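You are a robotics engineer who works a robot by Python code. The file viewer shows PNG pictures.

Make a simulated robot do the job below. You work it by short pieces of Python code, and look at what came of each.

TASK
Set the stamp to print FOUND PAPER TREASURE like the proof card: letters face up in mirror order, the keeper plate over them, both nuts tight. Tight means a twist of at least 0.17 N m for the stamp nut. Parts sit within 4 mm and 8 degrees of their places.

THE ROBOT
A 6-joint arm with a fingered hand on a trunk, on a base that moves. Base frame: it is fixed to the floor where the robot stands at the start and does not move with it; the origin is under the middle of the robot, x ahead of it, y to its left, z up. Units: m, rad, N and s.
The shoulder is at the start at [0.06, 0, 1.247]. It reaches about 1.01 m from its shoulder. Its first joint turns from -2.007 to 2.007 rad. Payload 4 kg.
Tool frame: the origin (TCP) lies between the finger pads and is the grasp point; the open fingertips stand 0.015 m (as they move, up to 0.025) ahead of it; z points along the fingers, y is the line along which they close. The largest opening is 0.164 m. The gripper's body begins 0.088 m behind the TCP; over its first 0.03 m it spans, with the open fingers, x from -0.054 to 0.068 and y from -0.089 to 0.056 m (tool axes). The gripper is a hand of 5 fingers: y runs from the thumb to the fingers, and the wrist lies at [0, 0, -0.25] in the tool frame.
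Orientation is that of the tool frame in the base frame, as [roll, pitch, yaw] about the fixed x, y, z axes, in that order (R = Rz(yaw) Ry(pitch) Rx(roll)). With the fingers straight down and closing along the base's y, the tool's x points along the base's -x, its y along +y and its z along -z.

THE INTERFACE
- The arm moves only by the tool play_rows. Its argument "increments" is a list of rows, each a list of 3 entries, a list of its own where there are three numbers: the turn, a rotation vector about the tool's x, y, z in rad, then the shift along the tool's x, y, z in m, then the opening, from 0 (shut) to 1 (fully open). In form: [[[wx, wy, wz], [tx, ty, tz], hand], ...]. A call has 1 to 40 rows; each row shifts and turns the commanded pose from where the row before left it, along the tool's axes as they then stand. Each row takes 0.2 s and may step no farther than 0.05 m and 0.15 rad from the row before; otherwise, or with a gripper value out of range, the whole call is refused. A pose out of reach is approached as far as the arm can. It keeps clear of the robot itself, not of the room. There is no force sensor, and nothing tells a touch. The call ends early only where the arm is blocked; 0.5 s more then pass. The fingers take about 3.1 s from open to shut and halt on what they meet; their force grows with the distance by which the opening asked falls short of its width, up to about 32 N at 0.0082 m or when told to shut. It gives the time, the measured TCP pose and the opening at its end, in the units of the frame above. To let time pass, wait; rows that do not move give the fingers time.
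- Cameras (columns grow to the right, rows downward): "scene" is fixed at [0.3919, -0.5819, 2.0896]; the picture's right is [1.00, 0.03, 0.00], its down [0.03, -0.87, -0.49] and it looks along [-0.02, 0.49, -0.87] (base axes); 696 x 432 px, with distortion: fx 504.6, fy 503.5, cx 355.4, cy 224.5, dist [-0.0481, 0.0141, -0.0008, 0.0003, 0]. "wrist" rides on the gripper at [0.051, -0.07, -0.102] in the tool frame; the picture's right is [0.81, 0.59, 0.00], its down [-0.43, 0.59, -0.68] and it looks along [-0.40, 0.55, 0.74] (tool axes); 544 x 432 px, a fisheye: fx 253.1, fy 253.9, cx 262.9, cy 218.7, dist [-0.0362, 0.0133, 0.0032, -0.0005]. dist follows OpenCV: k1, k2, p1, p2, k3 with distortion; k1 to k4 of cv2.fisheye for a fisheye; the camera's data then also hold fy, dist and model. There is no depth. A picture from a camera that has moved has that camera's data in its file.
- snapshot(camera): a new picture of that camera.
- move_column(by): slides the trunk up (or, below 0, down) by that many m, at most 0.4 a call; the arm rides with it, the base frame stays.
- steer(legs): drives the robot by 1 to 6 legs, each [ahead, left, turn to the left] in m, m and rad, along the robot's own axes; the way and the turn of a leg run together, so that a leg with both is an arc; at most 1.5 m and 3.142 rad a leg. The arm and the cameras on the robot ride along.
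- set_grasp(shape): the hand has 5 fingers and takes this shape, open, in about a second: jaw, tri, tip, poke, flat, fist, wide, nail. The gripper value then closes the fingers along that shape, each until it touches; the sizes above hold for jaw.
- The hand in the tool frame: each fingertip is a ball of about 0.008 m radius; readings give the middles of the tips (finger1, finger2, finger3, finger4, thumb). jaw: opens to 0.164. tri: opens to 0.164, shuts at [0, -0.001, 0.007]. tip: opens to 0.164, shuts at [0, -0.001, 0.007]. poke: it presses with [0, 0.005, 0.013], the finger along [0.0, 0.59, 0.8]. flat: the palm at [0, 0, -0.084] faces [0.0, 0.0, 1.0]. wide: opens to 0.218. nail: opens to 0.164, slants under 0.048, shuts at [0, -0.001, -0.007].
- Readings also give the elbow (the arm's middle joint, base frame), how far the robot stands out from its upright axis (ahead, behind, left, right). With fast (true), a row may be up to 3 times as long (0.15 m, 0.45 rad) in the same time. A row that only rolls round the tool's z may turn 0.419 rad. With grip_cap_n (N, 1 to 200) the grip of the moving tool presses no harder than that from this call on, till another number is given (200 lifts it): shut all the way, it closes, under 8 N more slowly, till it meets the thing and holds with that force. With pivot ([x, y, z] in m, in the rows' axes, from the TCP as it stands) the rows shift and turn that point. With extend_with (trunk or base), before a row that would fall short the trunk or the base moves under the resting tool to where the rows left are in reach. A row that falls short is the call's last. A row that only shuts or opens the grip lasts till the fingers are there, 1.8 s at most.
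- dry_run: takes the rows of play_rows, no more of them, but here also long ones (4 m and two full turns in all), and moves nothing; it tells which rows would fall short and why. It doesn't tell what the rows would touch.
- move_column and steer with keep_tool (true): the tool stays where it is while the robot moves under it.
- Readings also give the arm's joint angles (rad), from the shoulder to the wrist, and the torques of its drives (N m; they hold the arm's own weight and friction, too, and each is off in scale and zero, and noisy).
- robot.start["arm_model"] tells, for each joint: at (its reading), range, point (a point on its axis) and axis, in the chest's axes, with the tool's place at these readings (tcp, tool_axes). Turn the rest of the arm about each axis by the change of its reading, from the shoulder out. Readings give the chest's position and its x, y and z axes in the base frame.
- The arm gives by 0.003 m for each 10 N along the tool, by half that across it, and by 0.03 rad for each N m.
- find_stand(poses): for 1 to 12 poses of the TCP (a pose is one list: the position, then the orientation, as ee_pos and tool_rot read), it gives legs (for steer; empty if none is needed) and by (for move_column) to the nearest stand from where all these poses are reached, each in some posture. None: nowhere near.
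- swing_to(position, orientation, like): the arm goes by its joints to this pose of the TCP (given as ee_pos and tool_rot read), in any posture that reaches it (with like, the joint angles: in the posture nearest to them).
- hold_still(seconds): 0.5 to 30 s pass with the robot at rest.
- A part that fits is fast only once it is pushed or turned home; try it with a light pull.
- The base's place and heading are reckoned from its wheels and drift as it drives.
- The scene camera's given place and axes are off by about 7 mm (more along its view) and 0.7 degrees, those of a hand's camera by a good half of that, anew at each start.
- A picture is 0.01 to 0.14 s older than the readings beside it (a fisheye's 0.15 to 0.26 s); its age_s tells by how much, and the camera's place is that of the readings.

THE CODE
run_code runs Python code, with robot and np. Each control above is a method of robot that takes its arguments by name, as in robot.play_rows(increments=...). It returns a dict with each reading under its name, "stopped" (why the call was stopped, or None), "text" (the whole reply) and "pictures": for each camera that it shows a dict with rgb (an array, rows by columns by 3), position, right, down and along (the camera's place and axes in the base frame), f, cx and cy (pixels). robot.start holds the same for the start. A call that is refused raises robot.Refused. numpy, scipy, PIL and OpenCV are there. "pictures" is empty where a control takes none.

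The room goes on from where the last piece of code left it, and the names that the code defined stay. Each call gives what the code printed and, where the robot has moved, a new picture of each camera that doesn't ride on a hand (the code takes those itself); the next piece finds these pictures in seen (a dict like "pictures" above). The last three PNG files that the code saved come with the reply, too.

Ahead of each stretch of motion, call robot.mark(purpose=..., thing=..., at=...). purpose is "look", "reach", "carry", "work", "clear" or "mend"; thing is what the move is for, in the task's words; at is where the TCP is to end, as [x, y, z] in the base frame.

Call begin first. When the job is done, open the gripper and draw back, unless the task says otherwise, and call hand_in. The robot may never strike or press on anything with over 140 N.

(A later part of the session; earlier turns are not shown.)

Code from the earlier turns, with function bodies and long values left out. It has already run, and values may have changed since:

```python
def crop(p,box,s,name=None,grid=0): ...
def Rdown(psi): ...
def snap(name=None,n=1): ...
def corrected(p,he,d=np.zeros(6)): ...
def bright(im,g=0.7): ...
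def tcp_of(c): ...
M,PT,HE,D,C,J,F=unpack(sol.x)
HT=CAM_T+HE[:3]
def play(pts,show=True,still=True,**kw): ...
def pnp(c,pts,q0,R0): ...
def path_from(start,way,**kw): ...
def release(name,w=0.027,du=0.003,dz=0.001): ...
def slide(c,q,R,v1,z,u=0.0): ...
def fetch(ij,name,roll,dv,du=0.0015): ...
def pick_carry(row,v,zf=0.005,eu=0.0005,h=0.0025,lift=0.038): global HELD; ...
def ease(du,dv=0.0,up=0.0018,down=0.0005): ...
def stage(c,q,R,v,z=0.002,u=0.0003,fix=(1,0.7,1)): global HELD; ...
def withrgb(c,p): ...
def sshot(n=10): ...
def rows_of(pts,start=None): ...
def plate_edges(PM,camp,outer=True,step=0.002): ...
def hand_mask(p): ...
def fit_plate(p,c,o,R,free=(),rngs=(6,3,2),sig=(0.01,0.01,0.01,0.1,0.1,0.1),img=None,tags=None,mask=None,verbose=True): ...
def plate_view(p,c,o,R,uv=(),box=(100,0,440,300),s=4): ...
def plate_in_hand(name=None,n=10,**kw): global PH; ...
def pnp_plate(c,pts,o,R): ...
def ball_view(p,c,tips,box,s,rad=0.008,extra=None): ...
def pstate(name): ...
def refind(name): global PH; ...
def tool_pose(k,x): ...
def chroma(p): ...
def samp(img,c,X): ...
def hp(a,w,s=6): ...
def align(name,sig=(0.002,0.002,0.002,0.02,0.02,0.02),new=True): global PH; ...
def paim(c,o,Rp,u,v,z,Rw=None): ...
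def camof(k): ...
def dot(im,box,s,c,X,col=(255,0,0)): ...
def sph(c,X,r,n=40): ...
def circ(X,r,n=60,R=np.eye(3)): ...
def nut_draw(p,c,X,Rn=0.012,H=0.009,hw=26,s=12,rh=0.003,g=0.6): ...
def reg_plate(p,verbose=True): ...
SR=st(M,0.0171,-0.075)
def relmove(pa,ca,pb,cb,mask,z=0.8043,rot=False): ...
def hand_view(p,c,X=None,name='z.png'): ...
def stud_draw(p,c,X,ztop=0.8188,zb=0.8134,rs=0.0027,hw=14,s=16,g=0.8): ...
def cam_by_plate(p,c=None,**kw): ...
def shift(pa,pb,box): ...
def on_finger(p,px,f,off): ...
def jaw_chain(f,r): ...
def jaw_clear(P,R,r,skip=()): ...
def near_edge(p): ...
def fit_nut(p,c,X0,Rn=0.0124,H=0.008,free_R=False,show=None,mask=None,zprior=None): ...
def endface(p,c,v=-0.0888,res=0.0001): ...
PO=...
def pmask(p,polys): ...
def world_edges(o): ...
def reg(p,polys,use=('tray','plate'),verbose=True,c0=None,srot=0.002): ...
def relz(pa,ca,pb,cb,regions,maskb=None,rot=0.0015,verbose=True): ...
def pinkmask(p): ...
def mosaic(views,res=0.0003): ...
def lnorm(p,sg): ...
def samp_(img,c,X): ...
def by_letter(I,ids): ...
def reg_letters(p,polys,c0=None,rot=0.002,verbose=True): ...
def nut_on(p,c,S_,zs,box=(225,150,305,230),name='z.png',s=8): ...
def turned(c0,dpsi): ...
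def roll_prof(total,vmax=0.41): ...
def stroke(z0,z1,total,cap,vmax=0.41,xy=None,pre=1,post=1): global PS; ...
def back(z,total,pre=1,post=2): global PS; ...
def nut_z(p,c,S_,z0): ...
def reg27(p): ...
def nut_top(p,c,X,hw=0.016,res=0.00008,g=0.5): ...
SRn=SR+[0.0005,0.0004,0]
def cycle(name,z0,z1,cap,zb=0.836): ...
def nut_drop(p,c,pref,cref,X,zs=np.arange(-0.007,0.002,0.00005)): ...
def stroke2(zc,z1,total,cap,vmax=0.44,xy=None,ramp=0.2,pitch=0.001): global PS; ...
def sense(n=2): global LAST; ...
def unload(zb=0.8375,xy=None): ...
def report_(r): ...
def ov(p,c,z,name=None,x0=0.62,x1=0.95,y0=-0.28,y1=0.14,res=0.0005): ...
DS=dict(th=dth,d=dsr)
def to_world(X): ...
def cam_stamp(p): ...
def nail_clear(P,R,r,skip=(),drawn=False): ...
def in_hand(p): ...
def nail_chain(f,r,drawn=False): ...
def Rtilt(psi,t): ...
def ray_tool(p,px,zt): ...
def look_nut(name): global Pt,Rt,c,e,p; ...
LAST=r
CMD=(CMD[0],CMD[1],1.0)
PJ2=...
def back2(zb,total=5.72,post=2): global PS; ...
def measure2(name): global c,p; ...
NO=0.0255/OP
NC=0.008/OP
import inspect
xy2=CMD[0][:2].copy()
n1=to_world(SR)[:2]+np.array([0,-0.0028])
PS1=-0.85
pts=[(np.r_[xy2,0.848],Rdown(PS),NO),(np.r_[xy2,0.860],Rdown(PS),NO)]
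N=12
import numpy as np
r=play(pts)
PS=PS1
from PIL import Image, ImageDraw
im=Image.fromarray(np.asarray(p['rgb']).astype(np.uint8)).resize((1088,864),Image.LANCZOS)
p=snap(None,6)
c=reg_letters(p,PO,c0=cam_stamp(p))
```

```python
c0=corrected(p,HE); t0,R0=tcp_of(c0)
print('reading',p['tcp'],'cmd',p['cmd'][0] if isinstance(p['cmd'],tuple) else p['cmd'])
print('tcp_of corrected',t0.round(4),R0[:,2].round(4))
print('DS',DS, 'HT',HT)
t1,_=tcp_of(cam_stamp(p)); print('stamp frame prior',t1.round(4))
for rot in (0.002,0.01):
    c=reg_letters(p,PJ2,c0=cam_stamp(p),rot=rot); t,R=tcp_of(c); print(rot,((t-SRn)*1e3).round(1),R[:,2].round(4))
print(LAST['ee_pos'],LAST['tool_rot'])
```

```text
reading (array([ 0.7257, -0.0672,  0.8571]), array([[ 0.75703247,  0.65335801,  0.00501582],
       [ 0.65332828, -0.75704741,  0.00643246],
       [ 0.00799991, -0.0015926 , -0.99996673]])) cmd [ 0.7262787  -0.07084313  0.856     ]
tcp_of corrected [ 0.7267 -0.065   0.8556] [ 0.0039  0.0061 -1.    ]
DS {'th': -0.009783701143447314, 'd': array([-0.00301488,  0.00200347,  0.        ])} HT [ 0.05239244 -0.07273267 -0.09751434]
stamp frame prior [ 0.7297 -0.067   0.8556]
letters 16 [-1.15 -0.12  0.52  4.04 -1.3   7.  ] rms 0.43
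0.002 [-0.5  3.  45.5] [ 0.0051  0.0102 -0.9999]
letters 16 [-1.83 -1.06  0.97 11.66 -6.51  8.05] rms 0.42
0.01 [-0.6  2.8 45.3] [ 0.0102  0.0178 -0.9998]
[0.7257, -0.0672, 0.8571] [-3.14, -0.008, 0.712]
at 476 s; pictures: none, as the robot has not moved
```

```python
n1b=CMD[0][:2]+np.array([0.0005,-0.0028]); n1a=CMD[0][:2].copy()
robot.mark(purpose='reach',thing='nut',at=[float(n1b[0]),float(n1b[1]),0.8375])
pts=[(np.r_[n1a+(n1b-n1a)*0.7,0.850],Rdown(PS),NO),(np.r_[n1b,0.842],Rdown(PS),NO),(np.r_[n1b,0.8372],Rdown(PS),NO),(np.r_[n1b,0.8372],Rdown(PS),NO),(np.r_[n1b,0.8372],Rdown(PS),NC),(np.r_[n1b,0.8372],Rdown(PS),NC)]
r=play(pts,still=False,grip_cap_n=8); report_(r); sense(1)
p=snap(None,4); c=reg_letters(p,PJ2,c0=cam_stamp(p)); t,R=tcp_of(c); print(((t-SRn)*1e3).round(1))
bright(crop(p,(205,130,325,250),7,None,0),0.6).save('/tmp/z.png')
```

```text
t 478.3 pos [ 0.7264 -0.0702  0.8378] err mm [-0.4  3.4  0.6] rot err [ 0.008  -0.0037 -0.0088] open 0.017
478.3 r [14.8 13.3 12.8 13.5 12.9] z [6.  5.2 3.8 6.1 4.9] twist [-2. -1. -0. -1. -0.] q7 0.834 tau [1.25, -16.16, -0.18, -3.05, 0.14, -0.11, -0.17]
478.8 r [14.8 13.3 12.8 13.5 12.9] twist [-2. -1. -0. -1. -0.] q7 0.834 tau [1.08, -15.77, 0.09, -3.2, 0.1, -0.01, -0.15]
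letters 15 [-0.03  1.9   0.88  3.84  0.47  6.4 ] rms 0.43
[-0.2 -0.2 26.5]
at 479 s; pictures: scene, z.png
```

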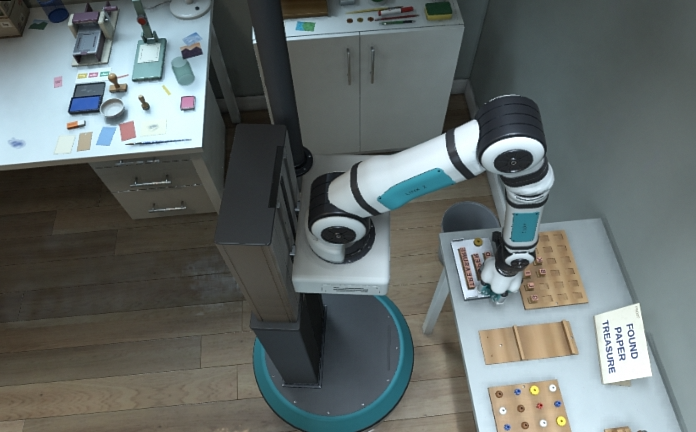

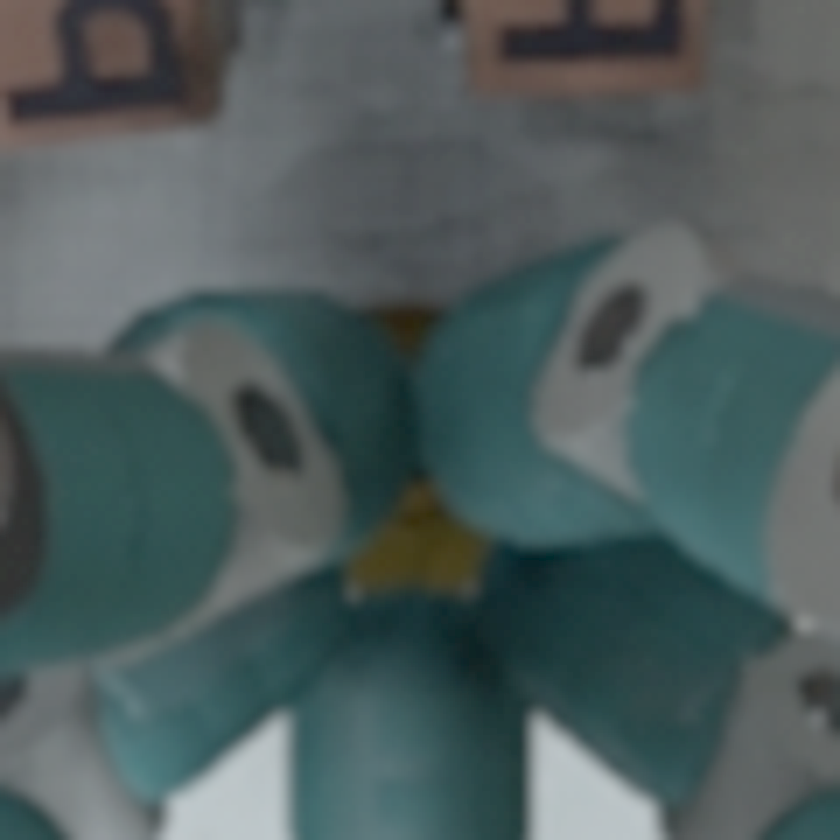

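```python
xy=CMD[0][:2].copy()
robot.mark(purpose='work',thing='nut',at=[float(xy[0]),float(xy[1]),0.835])
pts=[(np.r_[xy,0.832],Rdown(PS),NC),(np.r_[xy,0.828],Rdown(PS),NC)]
for d_ in (0.08,0.22,0.37,0.52,0.67,0.80,0.88):
    pts.append((np.r_[xy,0.827],Rdown(PS-d_),NC))
r=play(pts,still=False,grip_cap_n=8,fast=True); PS-=0.88
report_(r); sense(6)
p=snap(None,4); c=reg_letters(p,PJ2,c0=cam_stamp(p)); t,R=tcp_of(c); print(((t-SRn)*1e3).round(1))
bright(crop(p,(205,130,325,250),7,None,0),0.6).save('/tmp/z.png')
```

```text
t 481.0 pos [ 0.7267 -0.0699  0.8341] err mm [-0.1  3.7  7.1] rot err [ 0.0095 -0.0076  0.0022] open 0.0189
481.0 r [15.1 15.5 14.  15.8 13.3] z [5.  5.3 3.6 4.9 3.9] twist [-17. -31. -23. -36.  -0.] q7 1.695 tau [2.2, -8.13, -0.18, -2.04, 0.17, -0.59, 0.05]
481.5 r [15.1 15.5 14.  15.8 13.3] twist [-17. -31. -23. -36.  -0.] q7 1.696 tau [1.9, -7.84, -0.47, -2.04, 0.37, -0.61, 0.08]
482.0 r [15.1 15.5 14.  15.8 13.3] twist [-17. -31. -23. -36.  -0.] q7 1.696 tau [2.16, -7.42, -0.02, -2.05, 0.33, -0.63, 0.07]
482.5 r [15.1 15.5 14.  15.8 13.3] twist [-17. -31. -23. -36.  -0.] q7 1.696 tau [1.9, -7.94, -0.44, -2.4, 0.4, -0.59, 0.12]
483.0 r [15.1 15.5 14.  15.8 13.3] twist [-17. -31. -23. -36.  -0.] q7 1.696 tau [1.78, -7.74, -0.38, -1.83, 0.4, -0.65, 0.08]
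483.5 r [15.1 15.5 14.  15.8 13.3] twist [-17. -31. -23. -36.  -0.] q7 1.696 tau [1.93, -8.34, -0.41, -2.42, 0.31, -0.67, 0.08]
484.0 r [15.1 15.5 14.  15.8 13.3] twist [-17. -31. -23. -36.  -0.] q7 1.696 tau [2.05, -7.48, -0.16, -2.1, 0.28, -0.56, 0.06]
letters 12 [ 0.97  2.11  0.05  4.69 -0.73  8.31] rms 0.48
[ 0.6  0.4 24.3]
at 484 s; pictures: scene, z.png
```

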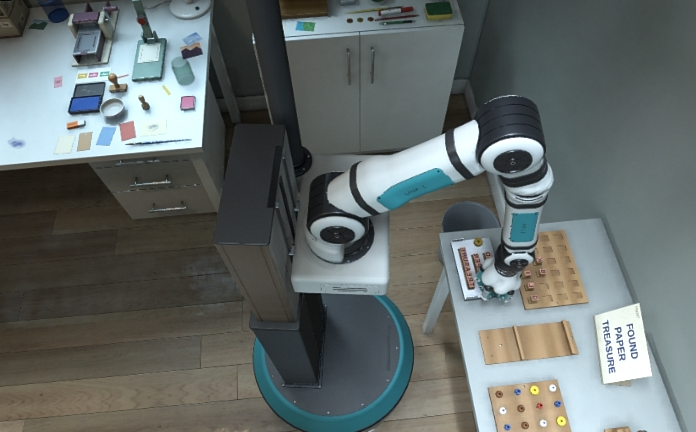

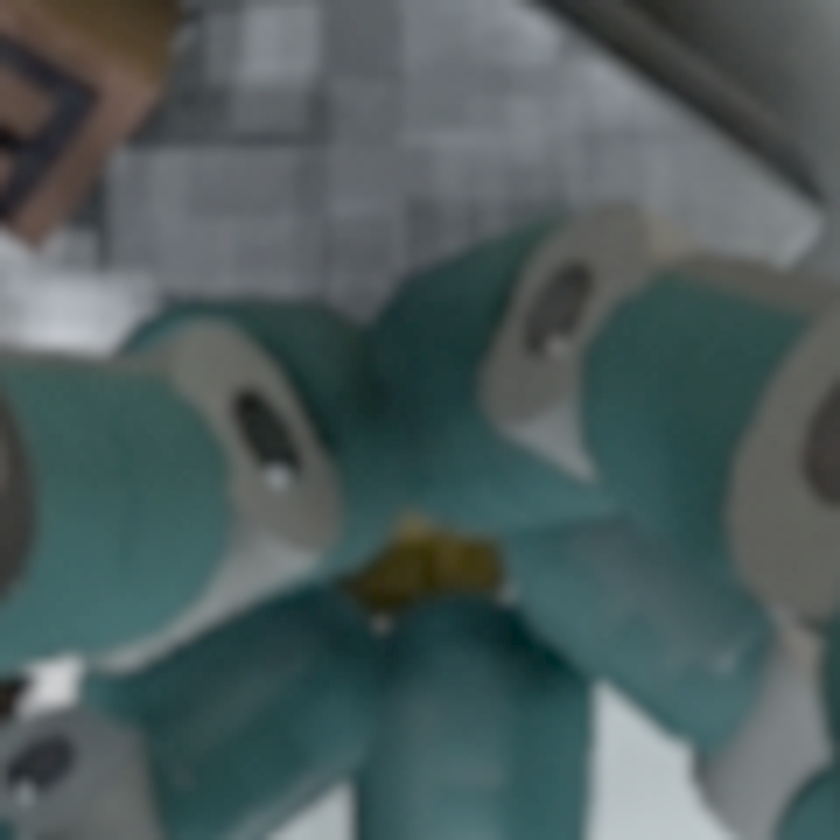

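```python
robot.mark(purpose='work',thing='nut',at=[float(xy[0]),float(xy[1]),0.834])
pts=[(np.r_[xy,0.8255],Rdown(PS-0.04),NC)]+[(np.r_[xy,0.8245],Rdown(PS-d_),NC) for d_ in (0.14,0.26,0.34)]
r=play(pts,still=False,grip_cap_n=8); PS-=0.34
report_(r); sense(6)
p=snap(None,4); c=reg_letters(p,PJ2,c0=cam_stamp(p)); t,R=tcp_of(c); print(((t-SRn)*1e3).round(1))
```

```text
t 485.3 pos [ 0.7261 -0.0701  0.8343] err mm [-0.7  3.5  9.8] rot err [ 0.0073 -0.013   0.0133] open 0.0193
485.3 r [15.  15.1 15.4 16.4 12.4] z [4.9 4.5 4.1 4.3 2.6] twist [-18. -36. -31. -48.   0.] q7 2.018 tau [3.27, -6.75, 0.1, -1.36, 0.18, -0.24, 0.16]
485.8 r [15.  14.3 15.4 16.4 12.4] twist [-18. -39. -31. -48.   0.] q7 2.018 tau [3.57, -7.33, -0.12, -1.3, 0.25, -0.31, 0.14]
486.3 r [15.  14.3 15.4 16.4 12.4] twist [-18. -39. -31. -48.   0.] q7 2.018 tau [3.17, -7.13, -0.07, -1.13, 0.29, -0.35, 0.16]
486.8 r [15.  14.3 15.4 16.4 12.4] twist [-18. -39. -31. -48.   0.] q7 2.018 tau [2.86, -7.33, -0.14, -1.26, 0.28, -0.35, 0.07]
487.3 r [15.  14.3 15.4 16.4 12.4] twist [-18. -39. -31. -48.   0.] q7 2.018 tau [2.82, -7.22, 0.41, -1.23, 0.25, -0.29, 0.09]
487.8 r [15.  14.3 15.4 16.4 12.4] twist [-18. -39. -31. -48.   0.] q7 2.018 tau [3.15, -6.71, -0.26, -1.52, 0.21, -0.31, 0.12]
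488.3 r [15.  14.3 15.4 16.4 12.4] twist [-18. -39. -31. -48.   0.] q7 2.018 tau [3.55, -7.42, 0.32, -1.41, 0.19, -0.35, 0.12]
letters 8 [-0.28  2.37 -1.11  2.84 -1.01  7.96] rms 0.57
[ 1.  -0.1 23.6]
at 488 s; pictures: scene
```

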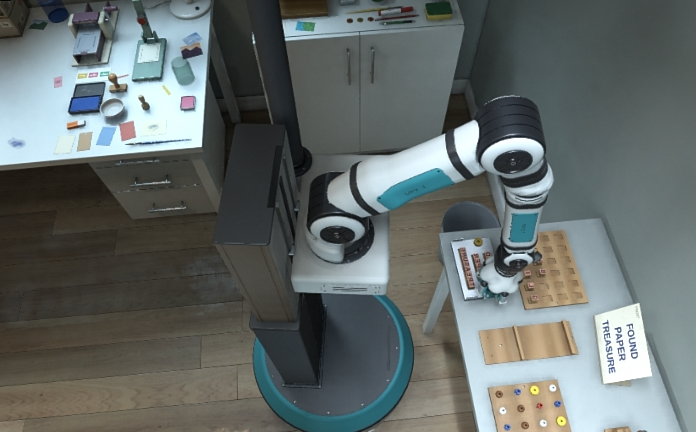

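```python
end=np.array([0.735,-0.02,0.98])
robot.mark(purpose='clear',thing='nut',at=[float(v) for v in end])
pts=[(np.r_[xy,0.832],Rdown(PS),NC),(np.r_[xy,0.8385],Rdown(PS),NC),(np.r_[xy,0.841],Rdown(PS),NO),(np.r_[xy,0.848],Rdown(PS),NO),(np.r_[xy,0.860],Rdown(PS),NO)]
N=11; z0=0.860
for i in range(1,N+1):
    s=i/N; sz=np.sin(s*np.pi/2); sx=s*s*(3-2*s)
    pts.append((np.r_[xy+(end[:2]-xy)*sx,z0+(end[2]-z0)*sz],Rdown(PS),NO+(1-NO)*s))
r=play(pts); report_(r); sense(3)
p=snap(None,8)
bright(Image.fromarray(np.asarray(p['rgb']).astype(np.uint8)).resize((1088,864),Image.LANCZOS),0.8).save('/tmp/w.png')
s_=sshot(10)
crop(s_,(430,205,670,400),5,None,0).save('/tmp/s.png')
```

```text
t 492.2 pos [ 0.7362 -0.0179  0.9785] err mm [ 1.2  2.1 -1.5] rot err [ 0.004  -0.0022 -0.0008] open 0.0961
492.2 r [55.3 55.5 55.  55.4 56.9] z [6.4 6.9 7.8 7.4 6.7] twist [ 1. -0.  0.  0.  1.] q7 2.208 tau [1.23, -14.61, 0.28, -6.29, 0.27, -0.01, -0.19]
492.7 r [75.8 75.8 75.2 75.8 77.5] twist [ 0. -0. -0.  1.  0.] q7 2.208 tau [1.02, -13.6, -0.08, -6.85, 0.15, -0.03, -0.16]
493.3 r [90.4 91.1 89.5 90.3 90.2] twist [ 0. -0. -0.  0.  0.] q7 2.208 tau [1.29, -14.17, 0.34, -6.15, 0.16, -0.01, -0.13]
493.8 r [90.4 90.1 90.4 90.2 90.2] twist [ 0. -0.  0.  0.  0.] q7 2.208 tau [0.83, -14.16, -0.42, -6.78, 0.1, 0.04, -0.17]
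at 494 s; pictures: scene, w.png, s.png
```

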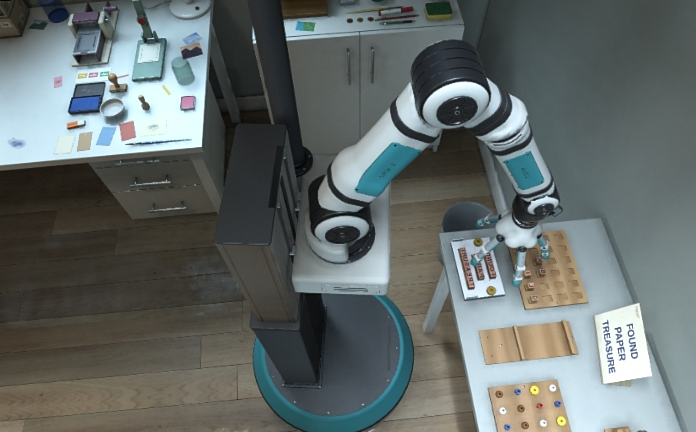

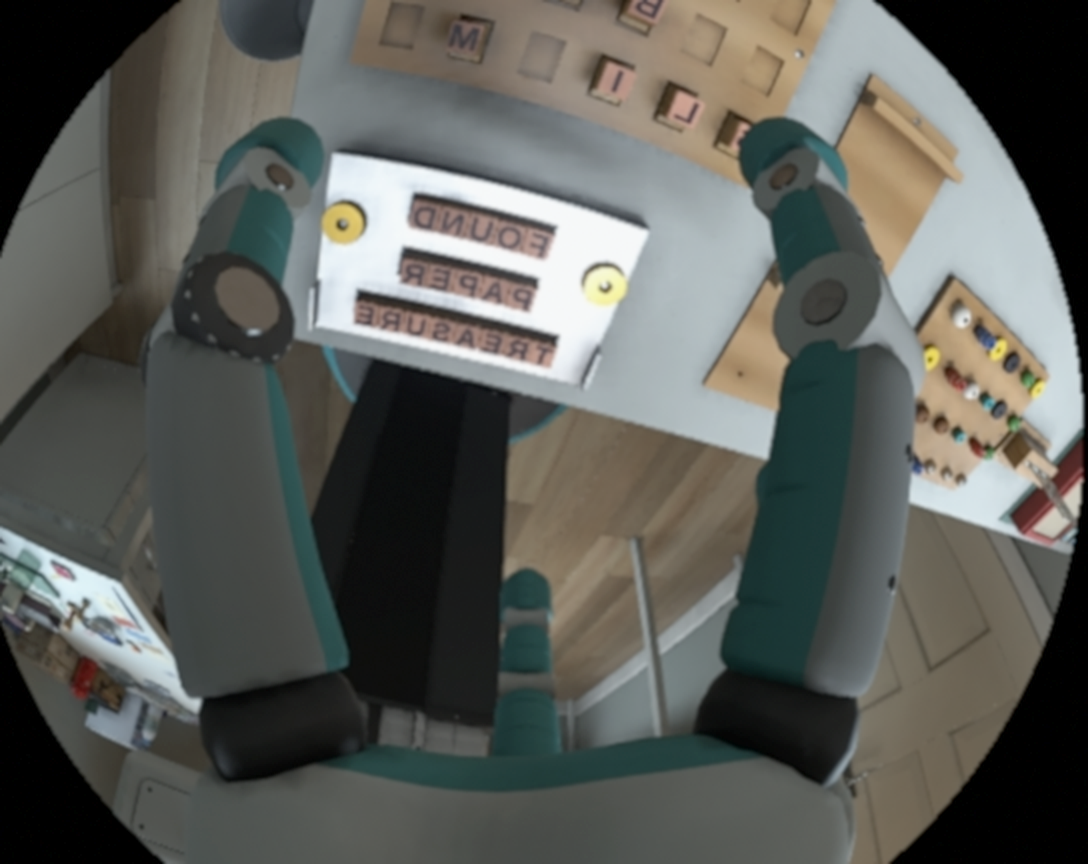

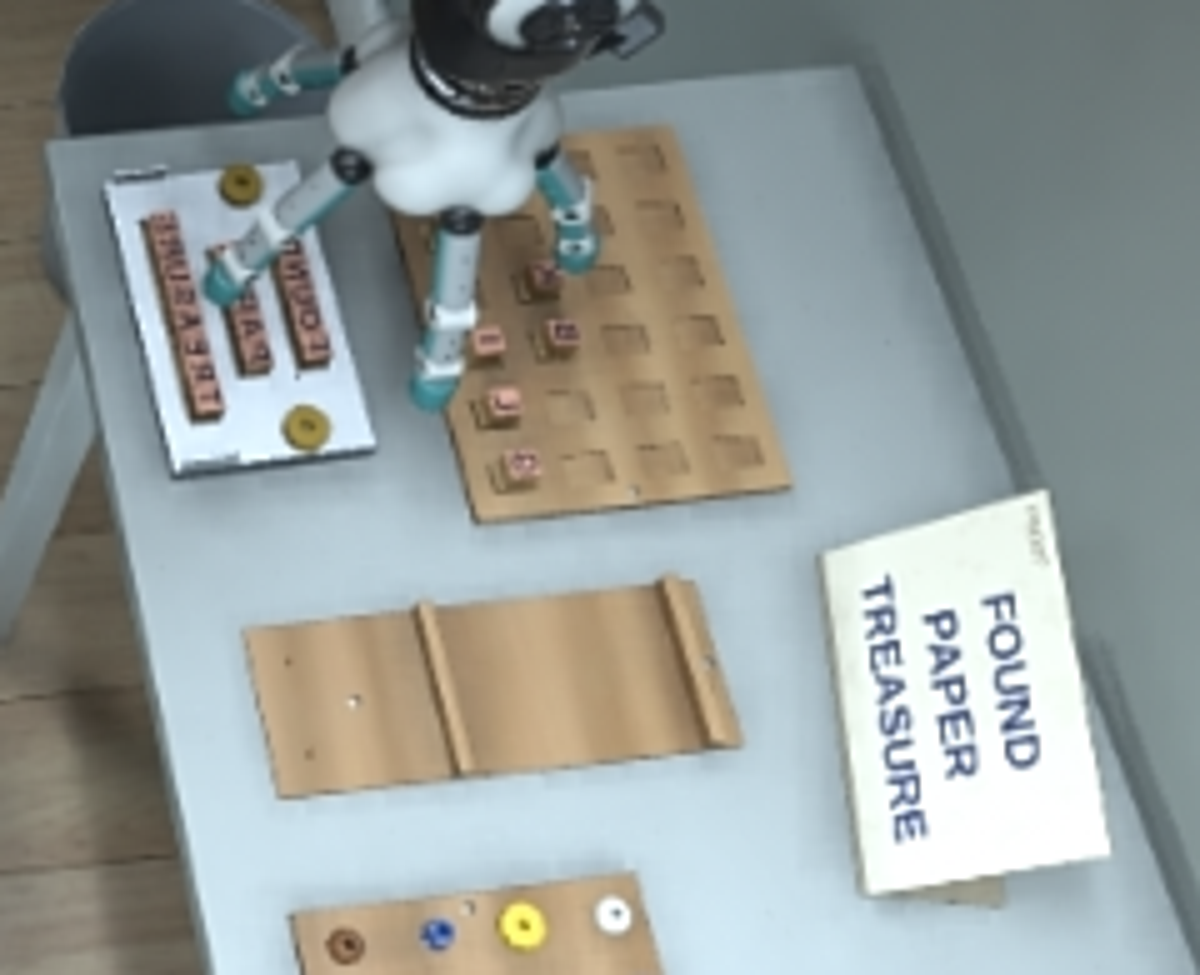

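```python
p=snap(None,12); c=corrected(p,HE)
a=ov(p,c,0.8284,None,x0=0.63,x1=0.78,y0=-0.10,y1=0.115,res=0.0002)
a=np.asarray(a).astype(np.uint8)
Image.fromarray(np.vstack([a,a[:,::-1]])).save('/tmp/final.png')
```

```text
at 494 s; pictures: final.png
```

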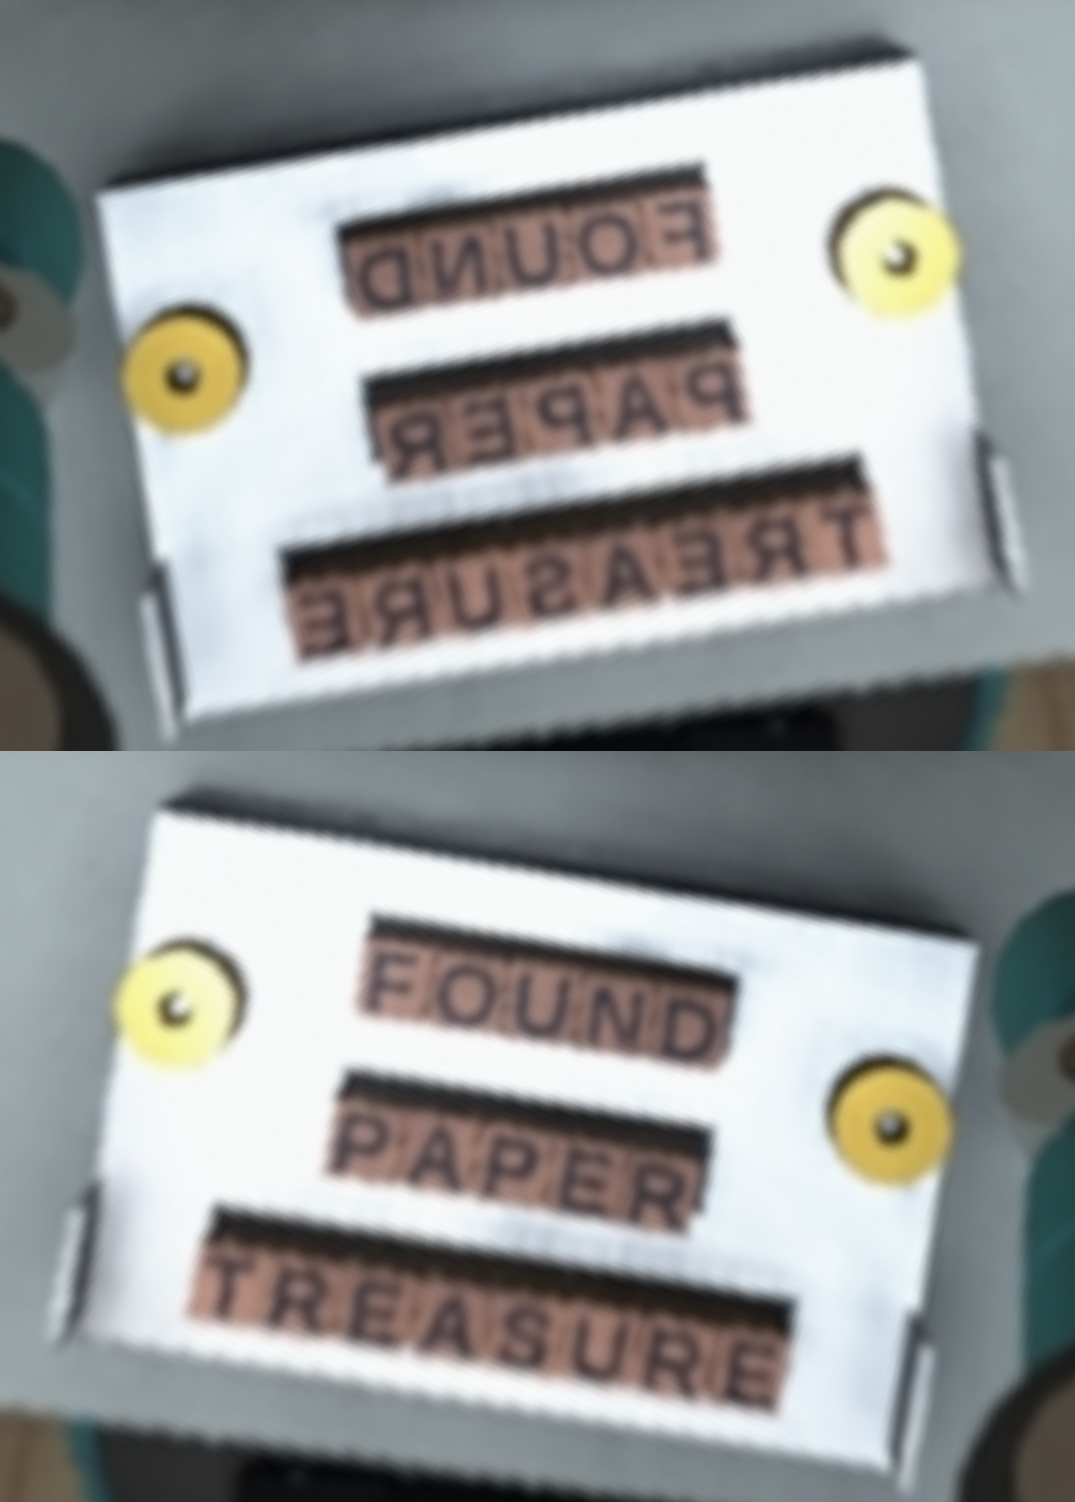

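Request:
hand_in()

```text
Handed in.
```

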